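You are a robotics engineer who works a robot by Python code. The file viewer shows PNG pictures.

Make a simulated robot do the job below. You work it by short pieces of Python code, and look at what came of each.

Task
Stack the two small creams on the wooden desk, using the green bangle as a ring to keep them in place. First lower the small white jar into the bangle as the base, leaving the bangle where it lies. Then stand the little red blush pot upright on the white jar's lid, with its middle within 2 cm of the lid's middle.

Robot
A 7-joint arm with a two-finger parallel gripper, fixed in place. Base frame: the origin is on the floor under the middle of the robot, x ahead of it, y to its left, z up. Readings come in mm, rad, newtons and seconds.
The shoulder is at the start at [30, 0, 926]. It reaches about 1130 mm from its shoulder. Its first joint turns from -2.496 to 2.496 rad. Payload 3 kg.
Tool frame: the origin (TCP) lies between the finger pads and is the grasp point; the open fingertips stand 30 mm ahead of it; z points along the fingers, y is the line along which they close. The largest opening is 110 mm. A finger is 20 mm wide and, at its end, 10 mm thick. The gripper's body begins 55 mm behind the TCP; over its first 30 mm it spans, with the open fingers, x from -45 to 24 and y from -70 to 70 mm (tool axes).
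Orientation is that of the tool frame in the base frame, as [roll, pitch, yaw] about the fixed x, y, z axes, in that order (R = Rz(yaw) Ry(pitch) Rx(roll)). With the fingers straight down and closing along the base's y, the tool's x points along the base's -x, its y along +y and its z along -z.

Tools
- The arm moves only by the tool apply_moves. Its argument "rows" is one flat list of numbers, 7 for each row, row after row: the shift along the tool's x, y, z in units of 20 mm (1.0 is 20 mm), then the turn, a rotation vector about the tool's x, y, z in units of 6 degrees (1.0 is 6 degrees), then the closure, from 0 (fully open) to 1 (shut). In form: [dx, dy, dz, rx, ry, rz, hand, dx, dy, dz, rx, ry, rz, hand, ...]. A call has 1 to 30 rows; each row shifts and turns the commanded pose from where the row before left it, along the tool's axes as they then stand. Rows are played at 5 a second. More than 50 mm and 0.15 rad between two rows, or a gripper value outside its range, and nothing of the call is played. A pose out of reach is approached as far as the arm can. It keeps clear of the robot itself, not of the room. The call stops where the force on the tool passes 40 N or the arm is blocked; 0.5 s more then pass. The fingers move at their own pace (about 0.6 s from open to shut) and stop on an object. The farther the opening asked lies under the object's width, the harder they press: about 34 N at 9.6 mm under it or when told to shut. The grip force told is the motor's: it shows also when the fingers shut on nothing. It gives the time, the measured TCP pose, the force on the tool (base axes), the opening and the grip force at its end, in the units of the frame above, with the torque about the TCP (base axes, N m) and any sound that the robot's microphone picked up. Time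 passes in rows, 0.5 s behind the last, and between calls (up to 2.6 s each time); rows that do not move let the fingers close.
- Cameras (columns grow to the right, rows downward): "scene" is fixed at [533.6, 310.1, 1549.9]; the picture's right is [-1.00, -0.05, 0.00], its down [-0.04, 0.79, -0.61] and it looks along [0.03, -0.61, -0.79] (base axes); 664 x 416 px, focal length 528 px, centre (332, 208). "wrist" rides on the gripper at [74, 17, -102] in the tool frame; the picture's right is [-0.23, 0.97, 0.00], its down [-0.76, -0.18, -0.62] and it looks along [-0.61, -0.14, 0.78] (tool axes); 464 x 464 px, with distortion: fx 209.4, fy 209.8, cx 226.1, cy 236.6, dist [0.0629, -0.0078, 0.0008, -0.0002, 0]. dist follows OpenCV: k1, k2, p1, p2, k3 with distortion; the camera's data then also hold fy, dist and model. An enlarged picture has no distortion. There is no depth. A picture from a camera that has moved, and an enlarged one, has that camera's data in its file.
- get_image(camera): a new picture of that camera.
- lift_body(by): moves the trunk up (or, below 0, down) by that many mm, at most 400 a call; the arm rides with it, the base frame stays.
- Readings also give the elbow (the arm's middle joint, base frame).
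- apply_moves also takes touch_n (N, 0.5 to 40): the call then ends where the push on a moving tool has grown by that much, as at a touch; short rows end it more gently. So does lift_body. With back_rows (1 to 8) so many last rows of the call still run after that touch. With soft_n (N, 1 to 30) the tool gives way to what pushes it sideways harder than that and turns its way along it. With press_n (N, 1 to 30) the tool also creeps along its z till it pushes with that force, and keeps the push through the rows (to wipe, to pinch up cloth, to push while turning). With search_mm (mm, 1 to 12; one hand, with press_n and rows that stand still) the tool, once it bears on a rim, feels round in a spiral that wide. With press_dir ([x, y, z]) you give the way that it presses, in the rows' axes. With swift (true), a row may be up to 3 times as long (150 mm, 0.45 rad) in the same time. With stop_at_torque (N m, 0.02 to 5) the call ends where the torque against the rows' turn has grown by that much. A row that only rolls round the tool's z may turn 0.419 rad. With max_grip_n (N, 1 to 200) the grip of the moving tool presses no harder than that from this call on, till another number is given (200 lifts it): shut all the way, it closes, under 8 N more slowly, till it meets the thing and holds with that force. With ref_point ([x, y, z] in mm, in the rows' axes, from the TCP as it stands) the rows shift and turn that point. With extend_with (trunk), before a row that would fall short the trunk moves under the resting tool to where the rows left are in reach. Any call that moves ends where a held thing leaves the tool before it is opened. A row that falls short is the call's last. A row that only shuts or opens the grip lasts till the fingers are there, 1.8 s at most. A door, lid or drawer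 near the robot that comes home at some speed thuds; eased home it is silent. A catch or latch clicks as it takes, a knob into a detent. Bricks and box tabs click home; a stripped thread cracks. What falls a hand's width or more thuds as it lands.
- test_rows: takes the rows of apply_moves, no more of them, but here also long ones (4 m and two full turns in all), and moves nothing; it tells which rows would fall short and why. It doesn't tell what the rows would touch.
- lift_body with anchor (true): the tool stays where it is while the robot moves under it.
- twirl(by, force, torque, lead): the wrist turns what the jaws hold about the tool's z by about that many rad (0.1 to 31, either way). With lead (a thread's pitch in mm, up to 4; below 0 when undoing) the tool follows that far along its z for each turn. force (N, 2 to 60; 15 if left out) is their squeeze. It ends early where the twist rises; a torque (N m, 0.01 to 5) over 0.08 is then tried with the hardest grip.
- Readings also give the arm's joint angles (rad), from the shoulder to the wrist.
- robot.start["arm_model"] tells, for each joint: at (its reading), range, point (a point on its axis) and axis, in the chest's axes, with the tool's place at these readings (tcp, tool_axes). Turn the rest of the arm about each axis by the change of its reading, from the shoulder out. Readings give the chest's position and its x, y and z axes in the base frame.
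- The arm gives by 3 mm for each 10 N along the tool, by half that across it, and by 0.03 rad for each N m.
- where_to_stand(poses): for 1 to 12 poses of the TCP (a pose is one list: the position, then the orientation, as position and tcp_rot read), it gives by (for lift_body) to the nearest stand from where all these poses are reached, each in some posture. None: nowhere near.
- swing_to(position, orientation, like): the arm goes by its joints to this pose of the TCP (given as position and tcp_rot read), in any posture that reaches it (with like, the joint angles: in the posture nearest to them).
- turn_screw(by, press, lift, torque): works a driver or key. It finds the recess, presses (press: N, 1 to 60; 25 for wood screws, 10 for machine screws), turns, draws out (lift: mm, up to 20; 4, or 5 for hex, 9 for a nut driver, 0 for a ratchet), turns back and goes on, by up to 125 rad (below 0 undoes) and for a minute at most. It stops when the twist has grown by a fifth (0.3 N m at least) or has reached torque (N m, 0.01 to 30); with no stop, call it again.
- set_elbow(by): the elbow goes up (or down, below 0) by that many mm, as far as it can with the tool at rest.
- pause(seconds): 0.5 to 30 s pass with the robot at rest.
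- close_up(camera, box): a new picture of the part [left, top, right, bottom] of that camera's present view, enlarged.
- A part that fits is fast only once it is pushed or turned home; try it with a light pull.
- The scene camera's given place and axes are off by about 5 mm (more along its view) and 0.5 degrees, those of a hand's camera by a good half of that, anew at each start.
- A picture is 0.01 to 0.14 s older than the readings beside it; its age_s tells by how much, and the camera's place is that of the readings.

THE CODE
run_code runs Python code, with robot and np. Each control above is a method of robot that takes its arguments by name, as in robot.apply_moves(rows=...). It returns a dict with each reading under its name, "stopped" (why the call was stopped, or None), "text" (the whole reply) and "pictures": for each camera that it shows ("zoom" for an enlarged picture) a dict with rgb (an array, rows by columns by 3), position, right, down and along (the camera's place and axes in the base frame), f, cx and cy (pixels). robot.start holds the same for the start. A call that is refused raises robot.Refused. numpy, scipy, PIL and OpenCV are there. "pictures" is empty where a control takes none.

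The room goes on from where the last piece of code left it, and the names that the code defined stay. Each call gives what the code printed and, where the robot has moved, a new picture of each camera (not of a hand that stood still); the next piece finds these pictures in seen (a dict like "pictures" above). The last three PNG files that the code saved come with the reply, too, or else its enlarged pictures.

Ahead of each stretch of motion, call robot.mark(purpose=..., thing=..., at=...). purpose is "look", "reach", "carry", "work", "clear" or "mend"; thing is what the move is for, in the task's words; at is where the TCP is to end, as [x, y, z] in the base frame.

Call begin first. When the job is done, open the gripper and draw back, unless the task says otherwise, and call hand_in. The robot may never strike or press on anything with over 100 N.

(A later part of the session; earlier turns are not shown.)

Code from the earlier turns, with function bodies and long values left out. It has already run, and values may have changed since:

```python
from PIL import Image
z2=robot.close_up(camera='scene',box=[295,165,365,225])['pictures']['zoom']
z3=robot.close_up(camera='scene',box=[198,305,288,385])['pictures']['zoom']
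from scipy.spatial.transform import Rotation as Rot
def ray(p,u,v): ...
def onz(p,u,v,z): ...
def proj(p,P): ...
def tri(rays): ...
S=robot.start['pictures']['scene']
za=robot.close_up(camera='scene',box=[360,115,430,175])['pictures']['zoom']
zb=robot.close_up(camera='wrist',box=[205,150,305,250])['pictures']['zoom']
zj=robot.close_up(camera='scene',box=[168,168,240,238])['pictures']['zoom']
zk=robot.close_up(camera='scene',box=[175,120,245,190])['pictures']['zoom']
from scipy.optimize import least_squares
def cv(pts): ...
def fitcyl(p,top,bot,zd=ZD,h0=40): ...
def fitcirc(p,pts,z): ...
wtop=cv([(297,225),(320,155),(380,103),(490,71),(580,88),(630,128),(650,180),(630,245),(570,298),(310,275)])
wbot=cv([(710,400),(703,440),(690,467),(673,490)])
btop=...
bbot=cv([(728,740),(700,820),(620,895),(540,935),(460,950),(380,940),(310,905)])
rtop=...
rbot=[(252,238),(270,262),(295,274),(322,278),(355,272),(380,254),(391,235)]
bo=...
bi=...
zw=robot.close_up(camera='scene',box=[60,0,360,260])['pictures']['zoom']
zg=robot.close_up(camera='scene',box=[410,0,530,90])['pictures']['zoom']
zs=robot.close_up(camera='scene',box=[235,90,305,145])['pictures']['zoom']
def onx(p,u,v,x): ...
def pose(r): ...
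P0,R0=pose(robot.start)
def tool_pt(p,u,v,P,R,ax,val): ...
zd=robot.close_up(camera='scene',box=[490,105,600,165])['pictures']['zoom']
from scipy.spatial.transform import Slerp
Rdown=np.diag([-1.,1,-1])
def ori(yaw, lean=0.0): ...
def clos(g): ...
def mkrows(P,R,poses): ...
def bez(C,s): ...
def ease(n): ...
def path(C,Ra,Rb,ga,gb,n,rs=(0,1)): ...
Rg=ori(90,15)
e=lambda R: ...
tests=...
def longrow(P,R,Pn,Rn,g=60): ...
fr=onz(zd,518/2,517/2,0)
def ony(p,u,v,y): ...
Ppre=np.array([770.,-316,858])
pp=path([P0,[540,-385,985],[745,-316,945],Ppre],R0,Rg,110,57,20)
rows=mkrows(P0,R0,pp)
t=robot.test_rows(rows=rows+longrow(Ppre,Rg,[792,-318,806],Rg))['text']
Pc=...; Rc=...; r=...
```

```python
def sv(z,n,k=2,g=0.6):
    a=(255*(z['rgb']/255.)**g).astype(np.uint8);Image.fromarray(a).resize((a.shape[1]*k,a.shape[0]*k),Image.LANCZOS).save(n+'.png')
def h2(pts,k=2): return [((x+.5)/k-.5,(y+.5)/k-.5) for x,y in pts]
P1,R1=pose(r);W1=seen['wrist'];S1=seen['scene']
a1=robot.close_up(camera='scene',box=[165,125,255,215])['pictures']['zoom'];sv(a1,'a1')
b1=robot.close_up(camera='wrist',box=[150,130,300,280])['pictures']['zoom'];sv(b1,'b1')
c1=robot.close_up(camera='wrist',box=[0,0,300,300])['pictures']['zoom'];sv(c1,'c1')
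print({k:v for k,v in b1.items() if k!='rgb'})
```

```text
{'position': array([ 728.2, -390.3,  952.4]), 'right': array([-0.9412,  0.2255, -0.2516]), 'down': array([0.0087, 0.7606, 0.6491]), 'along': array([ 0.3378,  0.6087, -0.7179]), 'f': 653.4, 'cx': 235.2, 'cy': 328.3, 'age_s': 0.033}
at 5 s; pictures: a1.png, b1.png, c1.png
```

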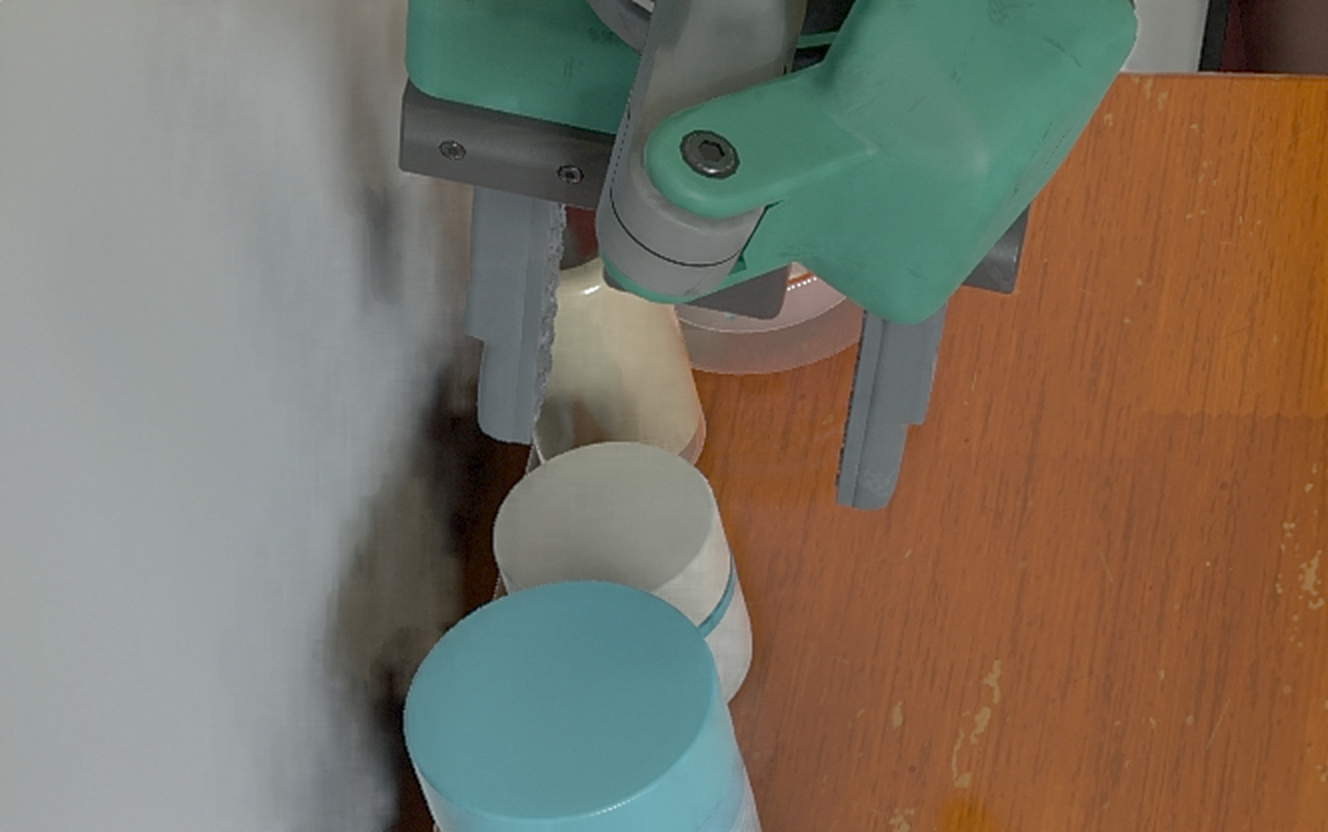

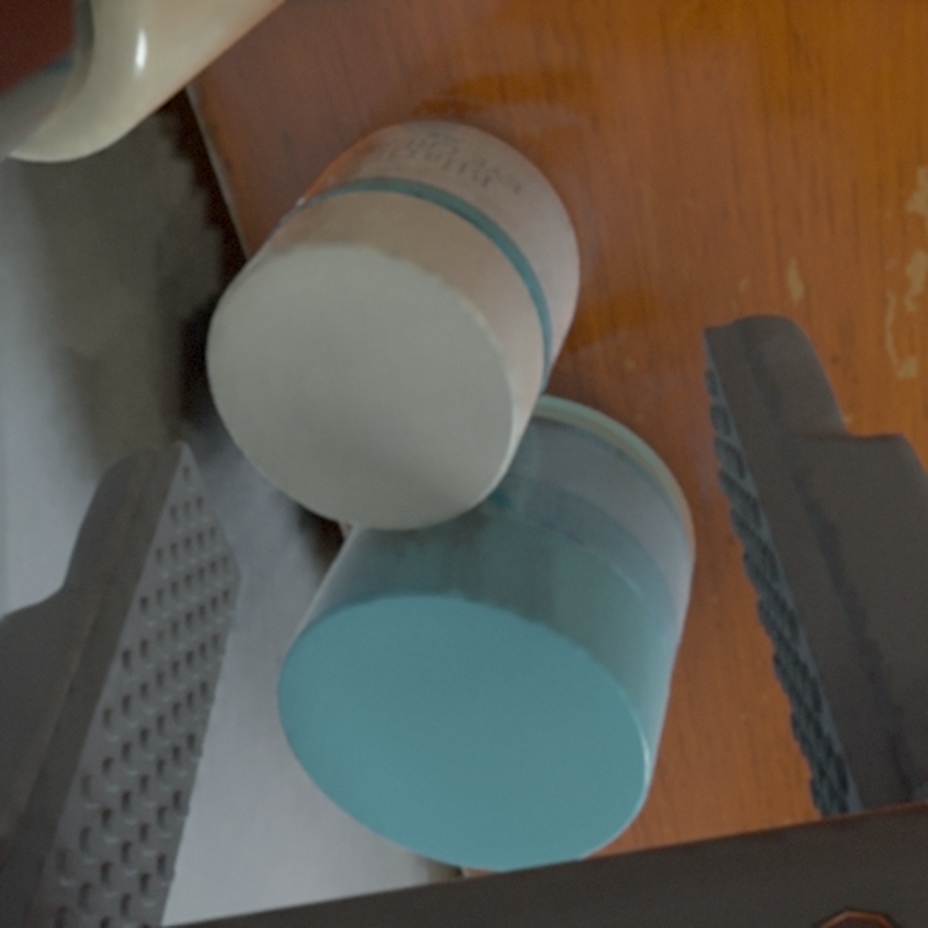

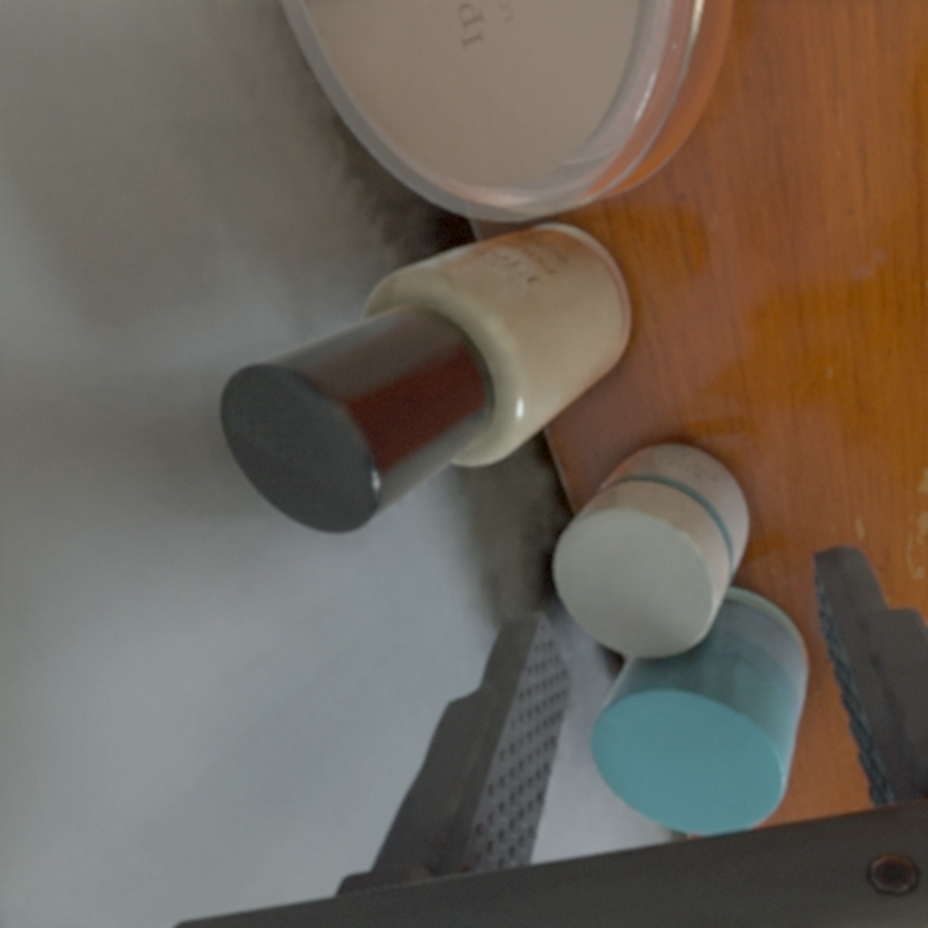

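```python
def cs(p,q):
    p=dict(p);M=Rot.from_rotvec(q[3:6]).as_matrix();p['position']=np.array(p['position'])+q[:3]
    for k in('right','down','along'):p[k]=M@p[k]
    return p
def cw(p,q,R):
    return cs(p,np.r_[R@q[:3],R@q[3:6]])
wtop1=h2([(207,355),(222,295),(270,257),(340,243),(410,262),(470,310),(505,370),(512,430),(490,492),(445,522),(395,530),(330,518),(270,478),(225,420)])
wbot1=h2([(370,135),(400,123),(440,120),(490,133),(540,172),(570,222),(579,270)])
btop1=h2([(279,695),(295,642),(350,605),(430,594),(520,615),(600,670),(642,740),(635,815),(580,860),(500,871),(420,853),(340,803),(292,745)])
bbot1=h2([(548,396),(600,411),(650,448),(683,498),(695,548)])
g=r['finger_gap']/2
fS=[(a1,P1+R1@[-10,-g,30],h2([(532,445)])[0]),(a1,P1+R1@[-10,g,30],h2([(836,503)])[0]),
    (zg,P0+R0@[-10,-55,30],h2([(487,336)])[0]),(zg,P0+R0@[10,-55,30],h2([(586,339)])[0])]
fW=[(b1,R1,P1+R1@[10,-g,30],h2([(186,440)])[0]),(b1,R1,P1+R1@[-10,-g,30],h2([(241,572)])[0]),(b1,R1,P1+R1@[10,g,30],h2([(704,329)])[0])]
for p,P,uv in fS: print('S',(proj(p,P)[0]-uv).round(1))
for p,R,P,uv in fW: print('W',(proj(p,P)[0]-uv).round(1))
marks=[(a1,h2([(897,714)])[0],b1,R1,h2([(795,281)])[0]),(a1,h2([(962,782)])[0],b1,R1,h2([(907,370)])[0]),(za,(101,250),zb,R0,(306,324)),(za,(266,262),zb,R0,(303,218))]
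def circ(p,pts,c,z,r): return [np.hypot(*(onz(p,u,v,z)[:2]-c))-r for u,v in pts]
def perp(p,P,uv):
    o,d=ray(p,*uv);return list(np.cross(P-o,d))
def res(x):
    qs,qw,zd=x[:6],x[6:12],x[12];w=x[13:18];b=x[18:22]
    o=list(qs[:3]/5)+list(qs[3:]/0.009)+list(qw[:3]/3)+list(qw[3:]/0.005)
    s=cs(zj,qs);ww=cw(b1,qw,R1)
    for p,t,bt in((s,wtop,wbot),(ww,wtop1,wbot1)):
        o+=list(np.array(circ(p,t,w[:2],zd+w[3],w[2])+circ(p,bt,w[:2],zd+1,w[4]))/0.5)
    for p,t,bt in((s,btop,bbot),(ww,btop1,bbot1)):
        o+=list(np.array(circ(p,t,b[:2],zd+b[3],b[2])+circ(p,bt,b[:2],zd+1,b[2]))/0.5)
    for p,P,uv in fS:o+=list(np.array(perp(cs(p,qs),P,uv))/0.7)
    for p,R,P,uv in fW:o+=list(np.array(perp(cw(p,qw,R),P,uv))/0.4)
    for p,uv,p2,R,uv2 in marks:o+=list((onz(cs(p,qs),*uv,zd)-onz(cw(p2,qw,R),*uv2,zd))[:2]/(0.7 if p is a1 else 2))
    return o
x0=np.r_[np.zeros(12),752,797,-316,22,45,22,793,-263,30,55]
sol=least_squares(res,x0,x_scale='jac');X=sol.x
sd=np.sqrt(np.diag(np.linalg.inv(sol.jac.T@sol.jac)))
np.set_printoptions(suppress=True,precision=3)
print(X,'\n',sd,'\n',sol.cost,np.abs(sol.fun).max())
qs,qw,ZD=X[:6],X[6:12],X[12]
print('wrist only white',fitcyl(cw(b1,qw,R1),wtop1,wbot1,ZD+1))
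print('desk edge S',[onz(cs(zj,qs),u,v,ZD).round(1) for u,v in cv([(112,1035),(200,690),(298,315),(357,80)])],onz(cs(S,qs),136,410,ZD))
print('desk edge W',[onz(cw(b1,qw,R1),u,v,ZD).round(1) for u,v in h2([(187,90),(246,258),(342,527)])])
fr=onz(cs(zd,qs),518/2,517/2,0);print('frame',fr,onz(cs(zd,qs),535/2,485/2,0),onz(cs(zd,qs),1150/2,500/2,0))
for y in (fr[1],fr[1]+10):print(ony(cs(zs,qs),657/2,482/2,y).round(1),ony(cs(zs,qs),595/2,0,y).round(1),ony(cs(zw,qs),804/2,0,y).round(1))
print('skirting',[onz(cw(zb,qw,R0),u,v,0).round() for u,v in [(0,247),(158,213)]])
print('red',fitcyl(cs(z2,qs),rtop,rbot,ZD,20))
print('bangle',fitcirc(cs(z3,qs),bo,ZD+5),fitcirc(cs(z3,qs),bi,ZD+5))
print('cap',tri([ray(cs(zk,qs),*cv([(249,216)])[0]),ray(cw(c1,qw,R1),150,224)]))
print('rail corner',tool_pt(cs(a1,qs),200,85,P1,R1,0,-23),tool_pt(cs(a1,qs),203,25,P1,R1,0,-18))
```

```text
S [11.4 -6.8]
S [ 7.3 -5.5]
S [23.2  2.2]
S [23.7  2.3]
W [16. -4.]
W [16.5  0.6]
W [10.6 -2.3]
[   0.672    5.179    1.746   -0.002   -0.002   -0.011   -0.381    3.194
    0.445   -0.002   -0.002    0.003  760.404  798.791 -312.232   21.71
   44.908   21.691  794.916 -258.3     29.201   56.262] 
 [3.524 2.412 3.002 0.004 0.003 0.003 0.562 0.577 0.653 0.003 0.003 0.003
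 0.638 0.365 0.326 0.128 0.377 0.247 0.347 0.368 0.113 0.373] 
 29.76837520773256 2.1662429290398677
wrist only white (array([ 799. , -312.1,   21.8,   43.5]), np.float64(0.48))
desk edge S [array([ 833.8, -215.7,  760.4]), array([ 834. , -268.4,  760.4]), array([ 834. , -329.8,  760.4]), array([ 834.3, -370.7,  760.4])] [831.326  89.203 760.404]
desk edge W [array([ 833.6, -343.4,  760.4]), array([ 833.6, -316. ,  760.4]), array([ 833.4, -261.1,  760.4])]
frame [ -223.503 -1242.367     0.   ] [ -232.192 -1257.852     0.   ] [ -438.981 -1258.28      0.   ]
[  848.7 -1242.4    82.3] [  848.6 -1242.4   244.8] [  848.7 -1242.4   612.9]
[  846.7 -1232.4    91.7] [  846.6 -1232.4   253.2] [  846.7 -1232.4   618.9]
skirting [array([ 843., -739.,    0.]), array([ 842., -534.,    0.])]
red (array([ 567.4, -320.1,   19.8,   16.6]), np.float64(0.26))
bangle (array([688.5, -16.3,  36.1]), np.float64(0.53)) (array([688.4, -16. ,  25.9]), np.float64(0.33))
cap (array([ 814.665, -372.671,  866.106]), [np.float64(0.45480219378107944), np.float64(0.4548021937811178)])
rail corner [-23.  -54.7 -53.9] [-18.  -55.7 -79.4]
at 5 s; pictures: none, as the robot has not moved
```

```python
J=np.array([798.9,-312.2]);JT=ZD+44.5
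for lean in (9,11,13,15):
    Rn=ori(90,lean);Pn=np.array([J[0],J[1],JT-20])-30*Rn[:,2]
    print(lean,Pn.round(1),(Pn+Rn@[0,-55,-55]).round(1),robot.test_rows(rows=longrow(Pc,Rc,Pn+[0,0,30],Rn)+longrow(Pn+[0,0,30],Rn,Pn,Rn))['text'])
```

```text
9 [ 794.2 -312.2  814.5] [ 839.9 -312.2  877.5] would fall short: row 1 (row 1: the arm can't take that pose from this posture; short by 12.0 mm and 0.035 rad; no clear posture reaches the last pose from here; it does with the tool turned by [0.0, -0.262, 0.0] rad about the base axes; with extend_with the robot looks for a place from which the rows are in reach)
11 [ 793.2 -312.2  814.4] [ 836.7 -312.2  878.8] would fall short: row 1 (row 1: the arm can't take that pose from this posture; short by 8.0 mm and 0.017 rad; no clear posture reaches the last pose from here; it does with the tool turned by [0.0, -0.262, 0.0] rad about the base axes; with extend_with the robot looks for a place from which the rows are in reach)
13 [ 792.2 -312.2  814.1] [ 833.4 -312.2  880.1] every row is in reach
15 [ 791.1 -312.2  813.9] [ 830.  -312.2  881.2] every row is in reach
at 5 s; pictures: scene, wrist
```

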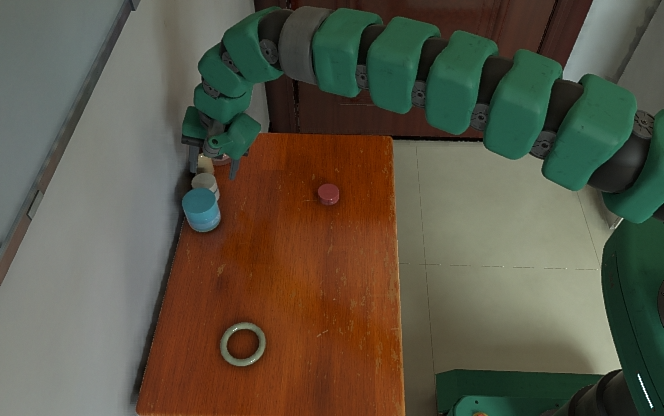

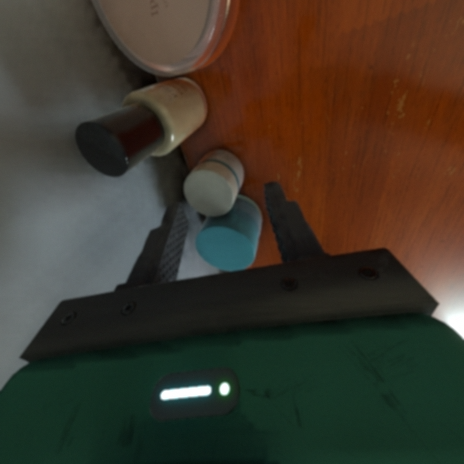

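```python
Rj=ori(90,14);Pj=np.array([793.2,-312.2,814.8])
pp=path([Pc,[788,-312.5,847],[792,-312.2,836],Pj],Rc,Rj,57,57,8)
for P,R,g_ in pp: print(P.round(1),(P+R@[0,-28.7,30]).round(1),(P+R@[0,28.7,30]).round(1),(P+R@[0,-55,-55]).round(1))
rows=mkrows(Pc,Rc,pp)
t=robot.test_rows(rows=rows)['text'];print(t)
if 'every row' in t:
    robot.mark(purpose='reach',thing='small white jar',at=[float(x) for x in Pj])
    r=robot.apply_moves(rows=rows,touch_n=4);print(r['text'])
    Pc,Rc=Pj,Rj
    a2=robot.close_up(camera='scene',box=[160,140,250,230])['pictures']['zoom'];sv(a2,'a2')
    b2=robot.close_up(camera='wrist',box=[140,120,320,300])['pictures']['zoom'];sv(b2,'b2')
```

```text
[ 772.  -315.6  856.7] [ 807.5 -315.6  835.2] [ 752.  -315.6  820.4] [ 810.9 -315.6  924.1]
[ 777.  -314.7  853.1] [ 812.5 -314.7  831.5] [ 757.  -314.7  816.8] [ 816.1 -314.7  920.4]
[ 783.  -313.6  847.5] [ 818.4 -313.6  825.8] [ 762.8 -313.6  811.2] [ 822.2 -313.6  914.7]
[ 787.9 -312.8  840.2] [ 823.2 -312.8  818.4] [ 767.6 -312.8  804. ] [ 827.4 -312.8  907.2]
[ 791.  -312.4  831.8] [ 826.2 -312.4  809.8] [ 770.6 -312.4  795.7] [ 830.7 -312.4  898.7]
[ 792.5 -312.2  823.5] [ 827.6 -312.2  801.4] [ 772.  -312.2  787.4] [ 832.3 -312.2  890.3]
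[ 793.1 -312.2  817.2] [ 828.2 -312.2  795. ] [ 772.5 -312.2  781.1] [ 833.1 -312.2  883.9]
[ 793.2 -312.2  814.8] [ 828.3 -312.2  792.6] [ 772.6 -312.2  778.7] [ 833.3 -312.2  881.5]
every row is in reach
clock: 7.7
position: [793.4, -311.4, 815.1]
tcp_rot: [-2.902, 0.001, -1.569]
contact_force: [-0.6, 0.5, 0.1]
torque: [0.02, -0.02, -0.02]
finger_gap: 57.5
finger_force: 0.1
joint angles: [0.394, 0.562, 0.019, -0.051, 0.106, 0.482, -2.005]
elbow: [516.1, -215.5, 1076.2]
joints allow a turn about the tool's z of: [4.887, -1.047]
trunk travel left (down, up): [-304.0, 186.0]
chest position: [0.1, -0.4, 1008.7]
chest axes: [[1.0, 0.0, -0.0007], [0.0, 1.0, 0.0], [0.0007, 0.0, 1.0]]
at 8 s; pictures: scene, wrist, a2.png, b2.png
```

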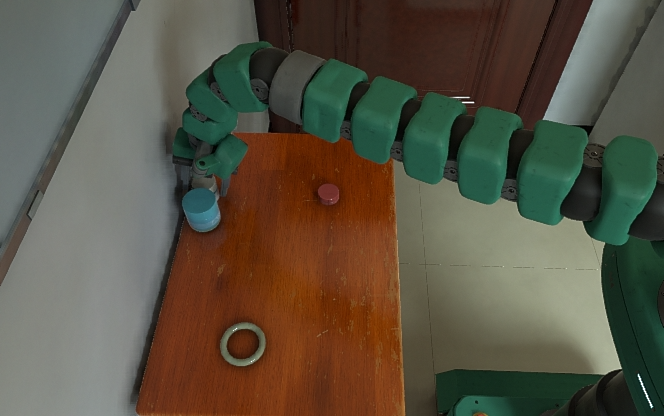

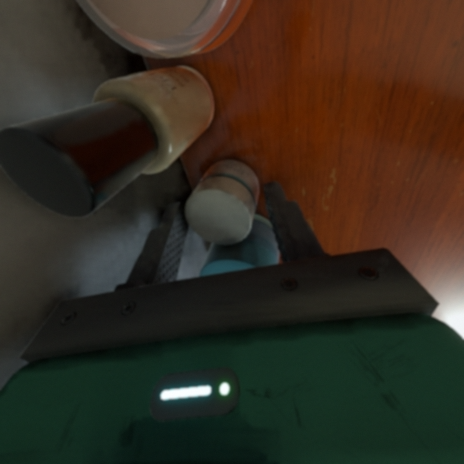

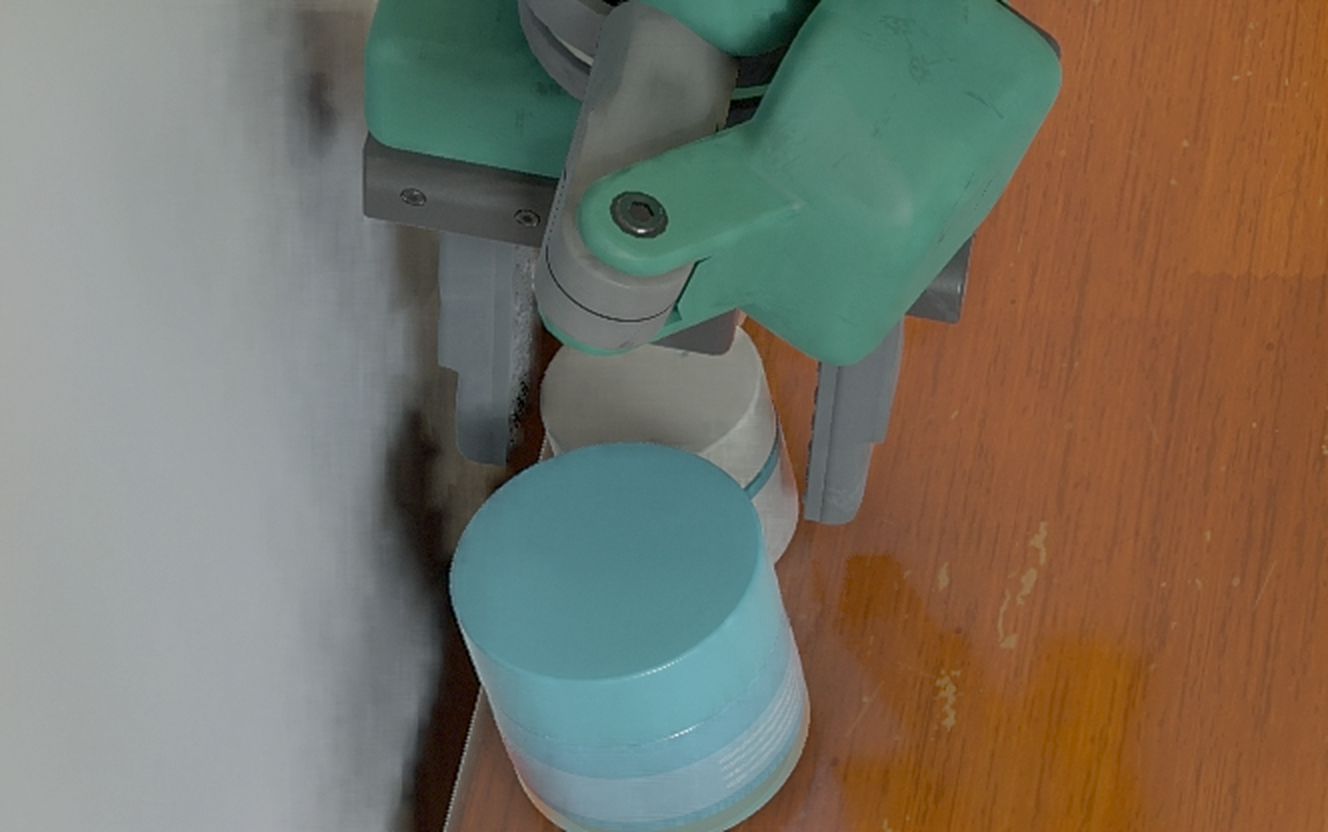

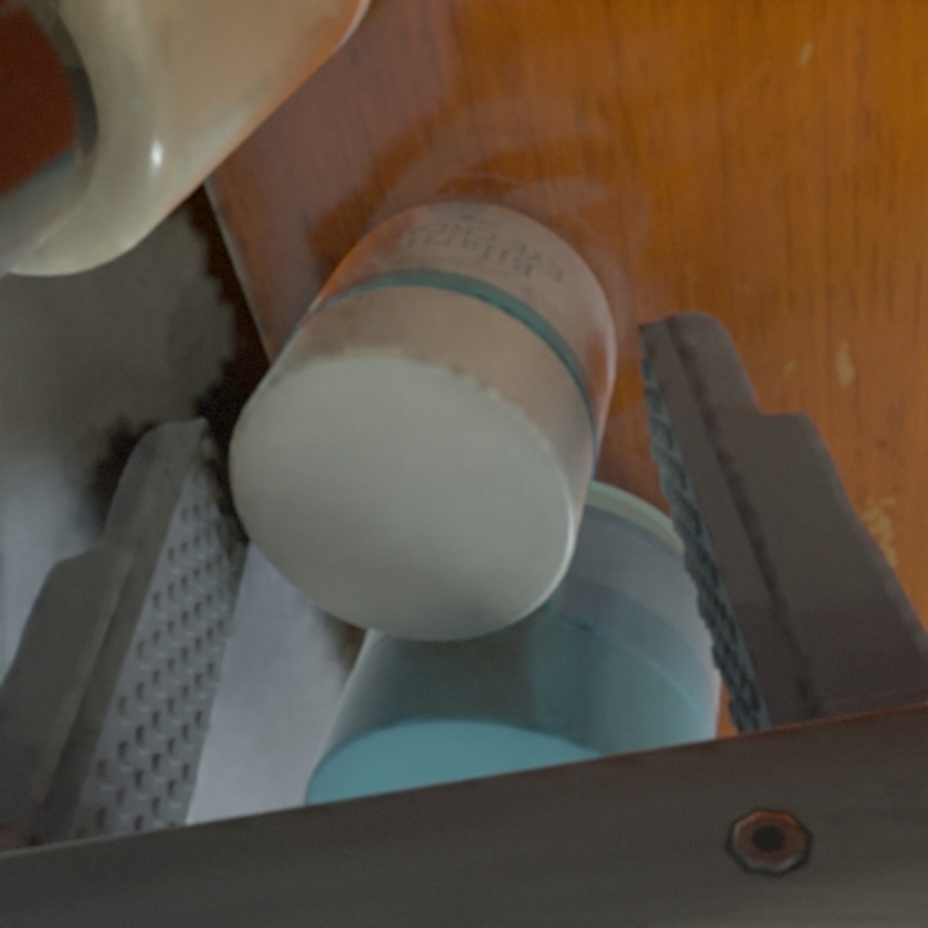

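```python
P2,R2=pose(r)
wtop2=h2([(230,465),(245,410),(290,368),(365,348),(450,368),(520,420),(562,480),(571,540),(550,598),(500,631),(440,641),(370,630),(300,590),(248,530)])
wbot2=h2([(400,213),(430,203),(470,201),(520,215),(570,252),(603,300),(616,355)])
print(fitcyl(cw(b2,qw,R2),wtop2,wbot2,ZD+1))
robot.mark(purpose='reach',thing='small white jar',at=[float(x) for x in Pj])
r=robot.apply_moves(rows=[0,0,0,0,0,0,1.0],max_grip_n=10);print(r['text'])
a3=robot.close_up(camera='scene',box=[160,140,250,230])['pictures']['zoom'];sv(a3,'a3')
b3=robot.close_up(camera='wrist',box=[140,120,320,300])['pictures']['zoom'];sv(b3,'b3')
```

```text
(array([ 798.6, -311.6,   22.1,   43.1]), np.float64(0.65))
clock: 12.9
position: [792.6, -311.7, 816.1]
tcp_rot: [-2.905, 0.001, -1.57]
contact_force: [-0.4, -1.3, 2.5]
mean force: [-0.21, 0.01, 1.77]
torque: [0.0, 0.04, 0.01]
finger_gap: 47.9
finger_force: 6.7
joint angles: [0.396, 0.576, 0.017, -0.075, 0.105, 0.501, -1.998]
elbow: [516.6, -214.5, 1067.5]
joints allow a turn about the tool's z of: [4.887, -1.047]
trunk travel left (down, up): [-304.0, 186.0]
chest position: [0.1, -0.4, 1008.6]
chest axes: [[1.0, 0.0, -0.0007], [0.0, 1.0, 0.0], [0.0007, 0.0, 1.0]]
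at 13 s; pictures: scene, wrist, a3.png, b3.png
```

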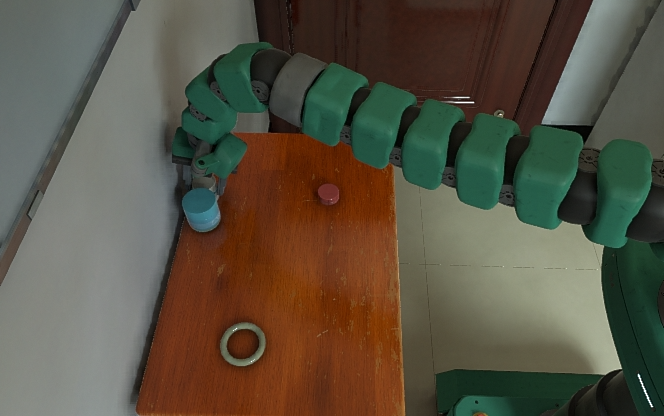

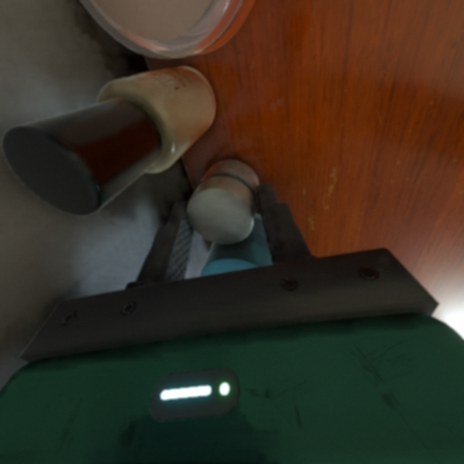

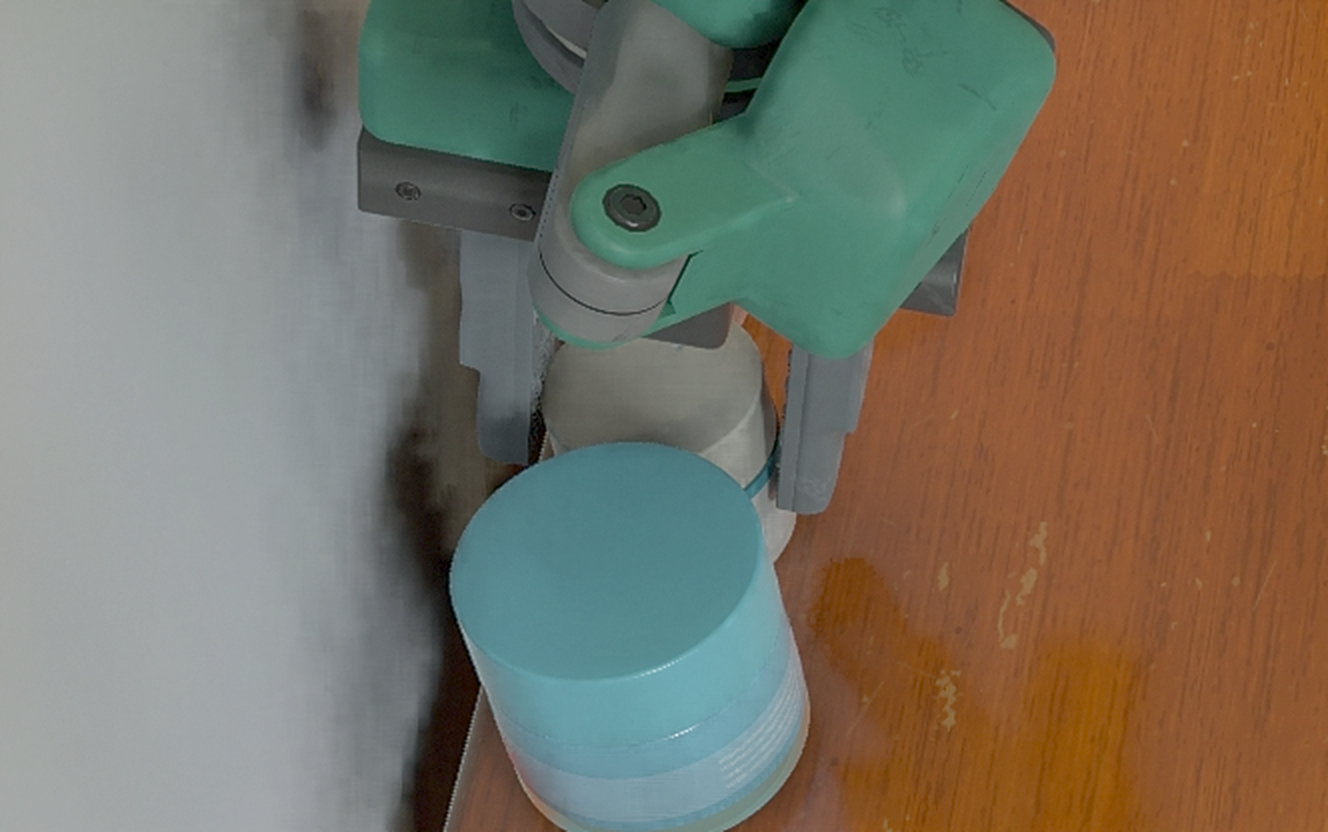

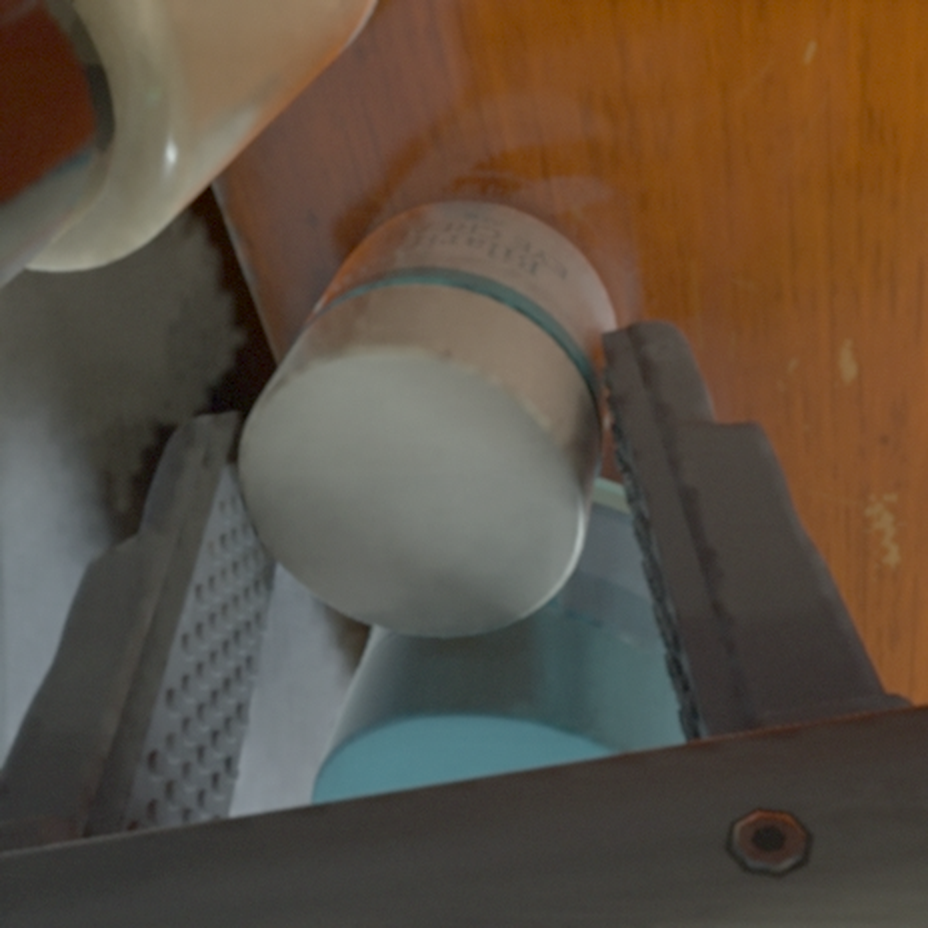

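```python
P3,R3=pose(r)
Po=np.array([716.,-308,842])
pp=path([Pc,[786,-315,836],[750,-320,842],Po],Pc is None or Rc,Rj,0,0,9)
rows=mkrows(Pc,Rc,pp)
t=robot.test_rows(rows=rows)['text'];print(t)
if 'every row' in t:
    robot.mark(purpose='carry',thing='small white jar',at=[float(x) for x in Po])
    r=robot.apply_moves(rows=rows);print(r['text'])
    Pc,Rc=Po,Rj
    u,v=proj(cs(S,qs),Po+[5,0,-25])[0]
    a4=robot.close_up(camera='scene',box=[int(u-45),int(v-40),int(u+45),int(v+40)])['pictures']['zoom'];sv(a4,'a4')
    b4=robot.close_up(camera='wrist',box=[140,120,320,300])['pictures']['zoom'];sv(b4,'b4')
```

```text
every row is in reach
clock: 18.3
position: [716.6, -307.3, 842.5]
tcp_rot: [-2.901, -0.004, -1.572]
contact_force: [-0.5, 0.1, 0.9]
torque: [0.0, 0.0, -0.02]
finger_gap: 27.9
finger_force: 0.1
joint angles: [0.424, 0.403, 0.028, 0.194, 0.11, 0.314, -2.105]
elbow: [472.2, -220.6, 1199.1]
joints allow a turn about the tool's z of: [5.236, -0.873]
trunk travel left (down, up): [-304.0, 186.0]
chest position: [0.2, -0.5, 1008.6]
chest axes: [[1.0, 0.0, -0.0008], [0.0, 1.0, 0.0001], [0.0008, -0.0001, 1.0]]
at 19 s; pictures: scene, wrist, a4.png, b4.png
```

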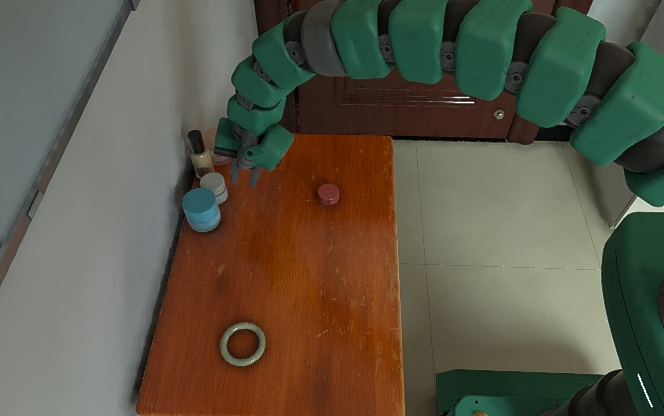

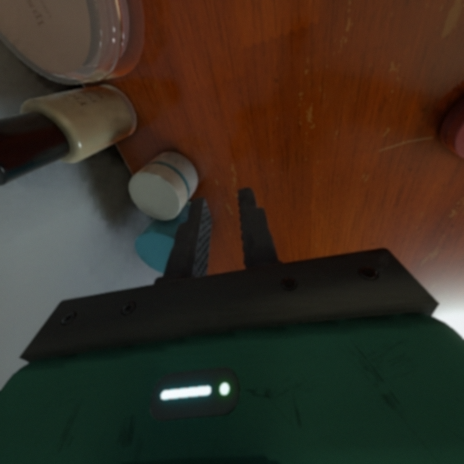

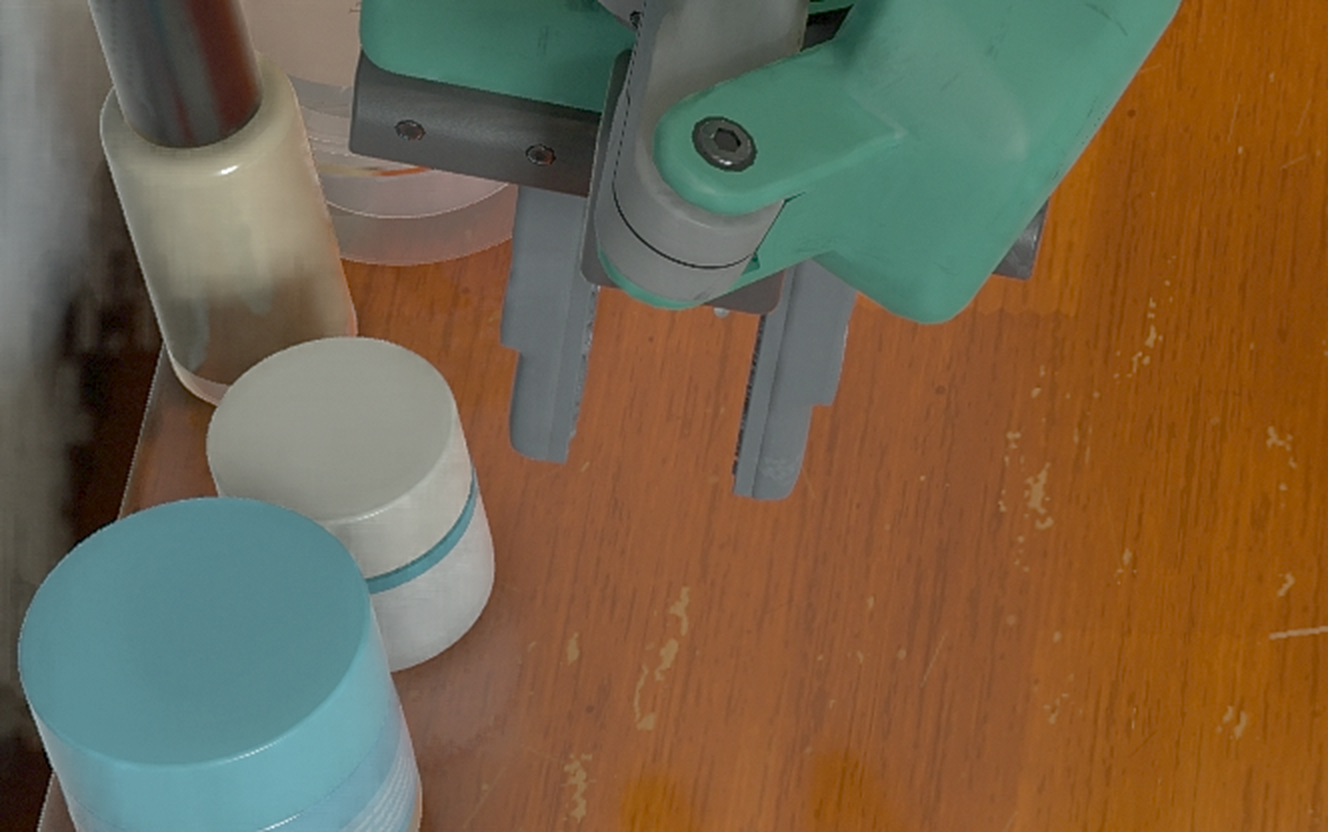

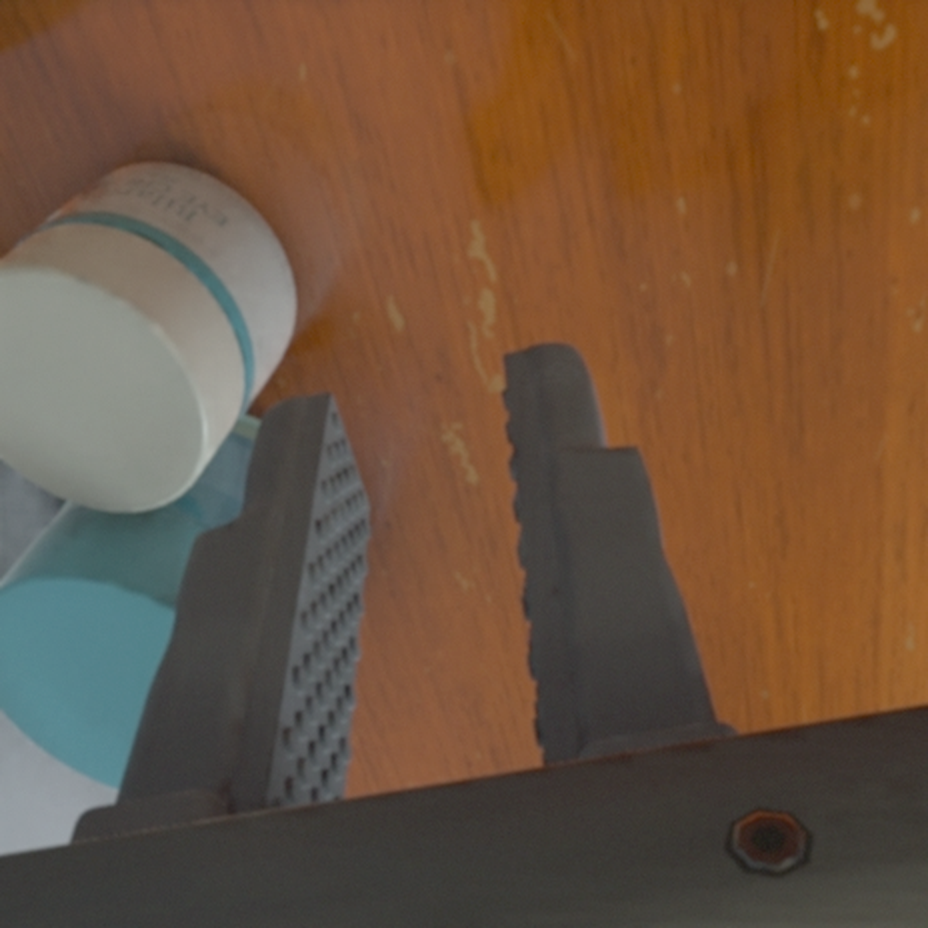

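```python
P4,R4=pose(r)
wt=h2([(207,445),(222,395),(270,355),(345,336),(410,350),(445,382),(454,415),(440,462),(400,498),(335,518),(270,510),(225,485)])
wb=h2([(494,570),(485,608),(460,640),(425,662),(395,671)])
print('S',fitcyl(cs(a4,qs),wt,wb,ZD+1))
wt4=h2([(10,268),(70,280),(130,315),(180,370),(203,430),(195,480),(160,507),(120,513),(60,497),(5,460)])
wb4=h2([(120,168),(160,162),(210,178),(260,218),(288,265),(297,310)])
print('W',fitcyl(cw(b4,qw,R4),wt4,wb4,ZD+1))
print('blue',fitcirc(cs(a4,qs),h2([(19,650),(45,577),(120,518),(215,497),(300,515),(350,558),(368,615),(345,680),(280,740),(180,766),(90,748),(35,700)]),ZD+56))
B=np.array([794.9,-258.3]);BOT=np.array([814.7,-372.7])
J=np.array(fitcyl(cw(b4,qw,R4),wt4,wb4,ZD+1)[0][:2])
def ori3(th,phi,al):
    return Rot.from_euler('z',th,degrees=True).as_matrix()@Rot.from_euler('y',-phi,degrees=True).as_matrix()@Rot.from_euler('x',al,degrees=True).as_matrix()@ori(90)
def box(xr,yr,zr,s=2.5):
    return np.array(np.meshgrid(*[np.linspace(a,b,int(abs(b-a)/s)+2) for a,b in (xr,yr,zr)])).reshape(3,-1).T
def hand(g):
    L=[box((-24,24),(-56,56),(-110,-55),6),box((55,100),(-10,45),(-130,-85),6)]
    for s in(1,-1):L+=[box((-10,10),(s*g/2,s*(g/2+10)),(0,30)),box((-11.5,11.5),(s*g/2,s*(g/2+15)),(-55,3))]
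    return np.vstack(L)
def dcyl(Q,c,r,top):
    a=np.hypot(*(Q[:,:2]-c).T)-r;b=Q[:,2]-top
    return np.where((a>0)&(b>0),np.hypot(a,b),np.maximum(a,b)).min()
def clear(P,R,g):
    Q=P+hand(g)@R.T
    return np.round([dcyl(Q,B,29.5,ZD+56.5),dcyl(Q,BOT,18,ZD+75),dcyl(Q,BOT,13,ZD+107),846-Q[:,0].max(),dcyl(Q,J,22,ZD+45),Q[:,2].min()-ZD],1)
rad=lambda P,R:np.hypot(*((P-195*R[:,2])[:2]-[30,0]))
print('was',rad(Pj,Rj))
for th in(0,8,16):
  for phi in(0,2,4,6):
    for al in np.arange(0,35,1.):
        R=ori3(th,phi,al);P=np.r_[J,ZD+33]-16*R[:,2]+2*R[:,0]
        if rad(P,R)<779:break
    print(th,phi,al,P.round(1),clear(P,R,56),clear(P,R,44)[0])
```

```text
S (array([ 783. , -313.6,   21.7,   44.6]), np.float64(0.66))
W (array([ 782.9, -313.3,   21.7,   43.9]), np.float64(0.64))
blue (array([ 795. , -258.8,   29.4]), np.float64(0.59))
was 781.1280116020164
0 0 34.0 [ 782.9 -323.9  805.6] [ 14.1  -1.4 -12.2   7.1   6.   14.7] 12.3
0 2 34.0 [ 782.5 -323.9  805.5] [ 14.2  -1.4 -11.7   8.7   5.4  13.4] 12.3
0 4 34.0 [ 782.1 -323.9  805.5] [ 14.2  -0.7 -10.6  10.3   4.7  12.1] 12.4
0 6 34.0 [ 781.6 -323.9  805.5] [ 14.3  -0.  -12.   12.    4.   10.8] 12.4
8 0 34.0 [ 784.4 -323.8  805.6] [  9.8   1.4 -10.4  -5.2   6.   14.7] 8.9
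8 2 34.0 [ 784.  -323.9  805.5] [  9.8   1.4 -11.7  -2.    5.4  13.4] 8.9
8 4 34.0 [ 783.5 -323.9  805.5] [  9.9   1.7 -12.3   1.2   4.7  12.1] 8.9
8 6 34.0 [ 783.1 -324.   805.5] [  9.9   2.3 -10.8   4.    4.   10.8] 9.0
16 0 34.0 [ 785.8 -323.5  805.6] [  5.6   2.3 -12.4 -16.1   6.   14.7] 5.6
16 2 34.0 [ 785.4 -323.6  805.5] [  5.6   2.4 -11.4 -13.    5.4  13.4] 5.6
16 4 34.0 [ 785.  -323.7  805.5] [  5.6   2.4 -10.9  -9.9   4.7  12.1] 5.6
16 6 34.0 [ 784.6 -323.8  805.5] [  5.7   2.4 -11.3  -6.8   4.   10.8] 5.6
at 19 s; pictures: none, as the robot has not moved
```

```python
J=np.array([782.9,-313.4])
for th in(-5,0,5,10,15):
  for phi in(0,2,4,6):
    for al in -np.arange(0,35,1.):
        R=ori3(th,phi,al);P=np.r_[J,ZD+33]-16*R[:,2]+2*R[:,0]
        if rad(P,R)<781:break
    print(th,phi,al,P.round(1),clear(P,R,56),clear(P,R,44)[0],robot.test_rows(rows=longrow(Pc,Rc,P+[-3,0,30],R)+longrow(P+[-3,0,30],R,P,R))['text'][:110])
```

```text
-5 0 -34.0 [ 783.5 -306.1  807.8] [ 5.2 20.5 25.5 -0.4  6.  16.9] 2.5 would fall short: row 1, 2 (row 1: the arm can't take that pose from this posture; short by 6.0 mm and 0.052 r
-5 2 -34.0 [ 783.  -306.1  807.8] [ 5.2 20.5 25.5  2.8  5.4 15.6] 2.5 would fall short: row 2 (row 2: the arm can't take that pose from this posture; short by 20.0 mm and 0.017 rad
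-5 4 -24.0 [ 782.2 -308.6  808.8] [10.4 21.6 26.6  7.1  4.9 14.3] 7.9 every row is in reach
-5 6 -15.0 [ 781.4 -311.1  809.3] [14.5 23.1 28.1 10.7  4.3 13.5] 12.3 every row is in reach
0 0 -31.0 [ 782.9 -306.9  808.1] [ 3.9 23.8 28.8  7.1  6.  16.9] 1.9 would fall short: row 2 (row 2: the arm can't take that pose from this posture; short by 10.0 mm and 0.0 rad; 
0 2 -24.0 [ 782.4 -308.7  808.8] [ 7.7 24.6 29.6  9.1  5.5 15.6] 5.8 every row is in reach
0 4 -18.0 [ 781.8 -310.4  809.2] [10.7 25.6 30.6 11.5  4.9 14.6] 8.9 every row is in reach
0 6 -12.0 [ 781.2 -312.   809.4] [13.4 26.7 31.7 14.2  4.3 13.8] 11.8 every row is in reach
5 0 -24.0 [ 782.5 -308.7  808.8] [ 4.9 27.2 32.2  7.8  6.  17. ] 3.7 every row is in reach
5 2 -19.0 [ 782.1 -310.1  809.2] [ 7.6 28.  33.   9.8  5.5 15.8] 6.4 every row is in reach
5 4 -14.0 [ 781.6 -311.6  809.4] [10.  28.9 33.9 12.   4.9 14.9] 9.0 every row is in reach
5 6 -10.0 [ 781.2 -312.7  809.4] [11.8 29.7 34.7 14.2  4.4 13.9] 10.9 every row is in reach
10 0 -20.0 [ 782.3 -309.9  809.1] [ 4.4 30.4 35.4  7.9  6.  17.1] 3.8 every row is in reach
10 2 -16.0 [ 781.9 -311.   809.3] [ 6.6 31.1 36.1  9.6  5.5 16. ] 6.1 every row is in reach
10 4 -13.0 [ 781.5 -312.   809.4] [ 8.1 31.7 36.7 11.6  4.9 14.9] 7.7 every row is in reach
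10 6 -9.0 [ 781.1 -313.2  809.4] [ 9.9 32.5 36.5 13.4  4.4 14. ] 9.6 every row is in reach
15 0 -17.0 [ 782.2 -310.7  809.3] [ 3.6 33.5 38.5  7.9  6.  17.3] 3.5 every row is in reach
15 2 -14.0 [ 781.9 -311.7  809.4] [ 5.1 34.1 39.1  9.5  5.5 16.2] 5.1 every row is in reach
15 4 -11.0 [ 781.5 -312.6  809.5] [ 6.6 34.8 39.7 11.1  4.9 15.1] 6.6 every row is in reach
15 6 -9.0 [ 781.1 -313.3  809.4] [ 7.7 35.3 37.9 13.   4.4 14. ] 7.7 every row is in reach
at 20 s; pictures: scene, wrist
```

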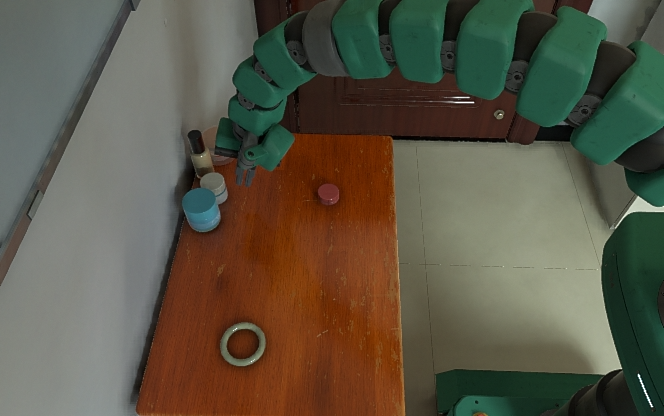

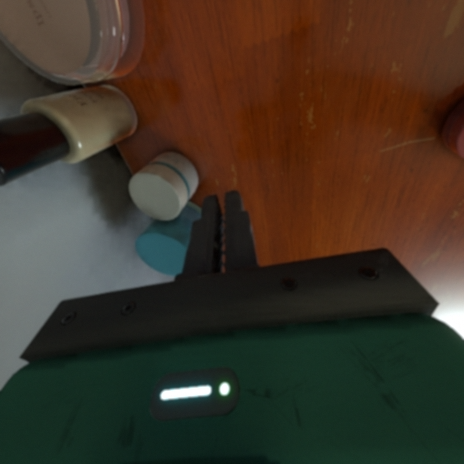

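```python
Rk=ori3(5,2,-19.5);Pk=np.r_[J,ZD+33]-16*Rk[:,2]+2*Rk[:,0]
C=[Pc,[742,-308,868],[782,-310,872],[782,-312,850],Pk]
pp=path(C,Rc,Rk,56,56,13,rs=(0,0.8))
ok=True
for P,R,g_ in pp:
    c=clear(P,R,56);print(P.round(1),c,round(rad(P,R)));ok&=c.min()>3.5
rows=mkrows(Pc,Rc,pp)
t=robot.test_rows(rows=rows)['text'];print(t,ok)
if 'every row' in t and ok:
    robot.mark(purpose='mend',thing='small white jar',at=[float(x) for x in Pk])
    r=robot.apply_moves(rows=rows,touch_n=5,max_grip_n=200);print(r['text'])
    Pc,Rc=Pk,Rk
    a5=robot.close_up(camera='scene',box=[165,140,255,230])['pictures']['zoom'];sv(a5,'a5')
    b5=robot.close_up(camera='wrist',box=[140,120,320,300])['pictures']['zoom'];sv(b5,'b5')
```

```text
[ 717.5 -308.   843.5] [23.3 58.2 63.2 84.4 17.4 44.8] 711
[ 722.2 -308.   847.5] [22.2 54.9 59.9 79.9 19.9 49. ] 715
[ 730.  -308.2  853. ] [21.9 49.6 54.6 72.4 23.8 54.7] 723
[ 740.4 -308.5  858.2] [22.9 43.3 48.3 60.9 27.8 60.3] 733
[ 752.1 -309.   861.4] [23.8 37.5 42.2 47.4 29.9 64.1] 745
[ 763.1 -309.6  861.3] [23.2 33.1 37.9 34.4 28.5 64.8] 757
[ 771.9 -310.2  857.1] [21.7 30.5 35.5 23.7 22.5 61.5] 767
[ 777.7 -310.6  849.3] [21.  28.7 33.7 16.2 13.8 54.7] 774
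[ 780.6 -310.8  838.9] [18.9 27.4 32.4 11.6  6.1 45.4] 778
[ 781.7 -310.7  827.9] [14.  27.3 32.3 10.2  5.8 34.5] 780
[ 782.  -310.4  818.1] [10.7 27.5 32.5  9.9  5.5 24.8] 780
[ 782.  -310.1  811.5] [ 8.2 27.8 32.8  9.9  5.5 18.2] 780
[ 782.1 -310.   809.1] [ 7.3 27.9 32.9  9.9  5.5 15.8] 780
every row is in reach True
clock: 24.9
position: [782.9, -310.6, 807.1]
tcp_rot: [-3.106, -0.345, -1.496]
contact_force: [0.6, 0.5, 0.9]
torque: [0.0, -0.02, -0.02]
finger_gap: 55.4
finger_force: 0.1
joint angles: [0.311, 0.592, -0.019, -0.084, -0.318, 0.517, -1.939]
elbow: [542.9, -149.1, 1056.8]
joints allow a turn about the tool's z of: [4.887, -1.047]
trunk travel left (down, up): [-304.0, 186.0]
chest position: [1.2, 1.5, 1017.3]
chest axes: [[1.0, 0.0, -0.0008], [0.0, 1.0, 0.0001], [0.0008, -0.0001, 1.0]]
at 25 s; pictures: scene, wrist, a5.png, b5.png
```

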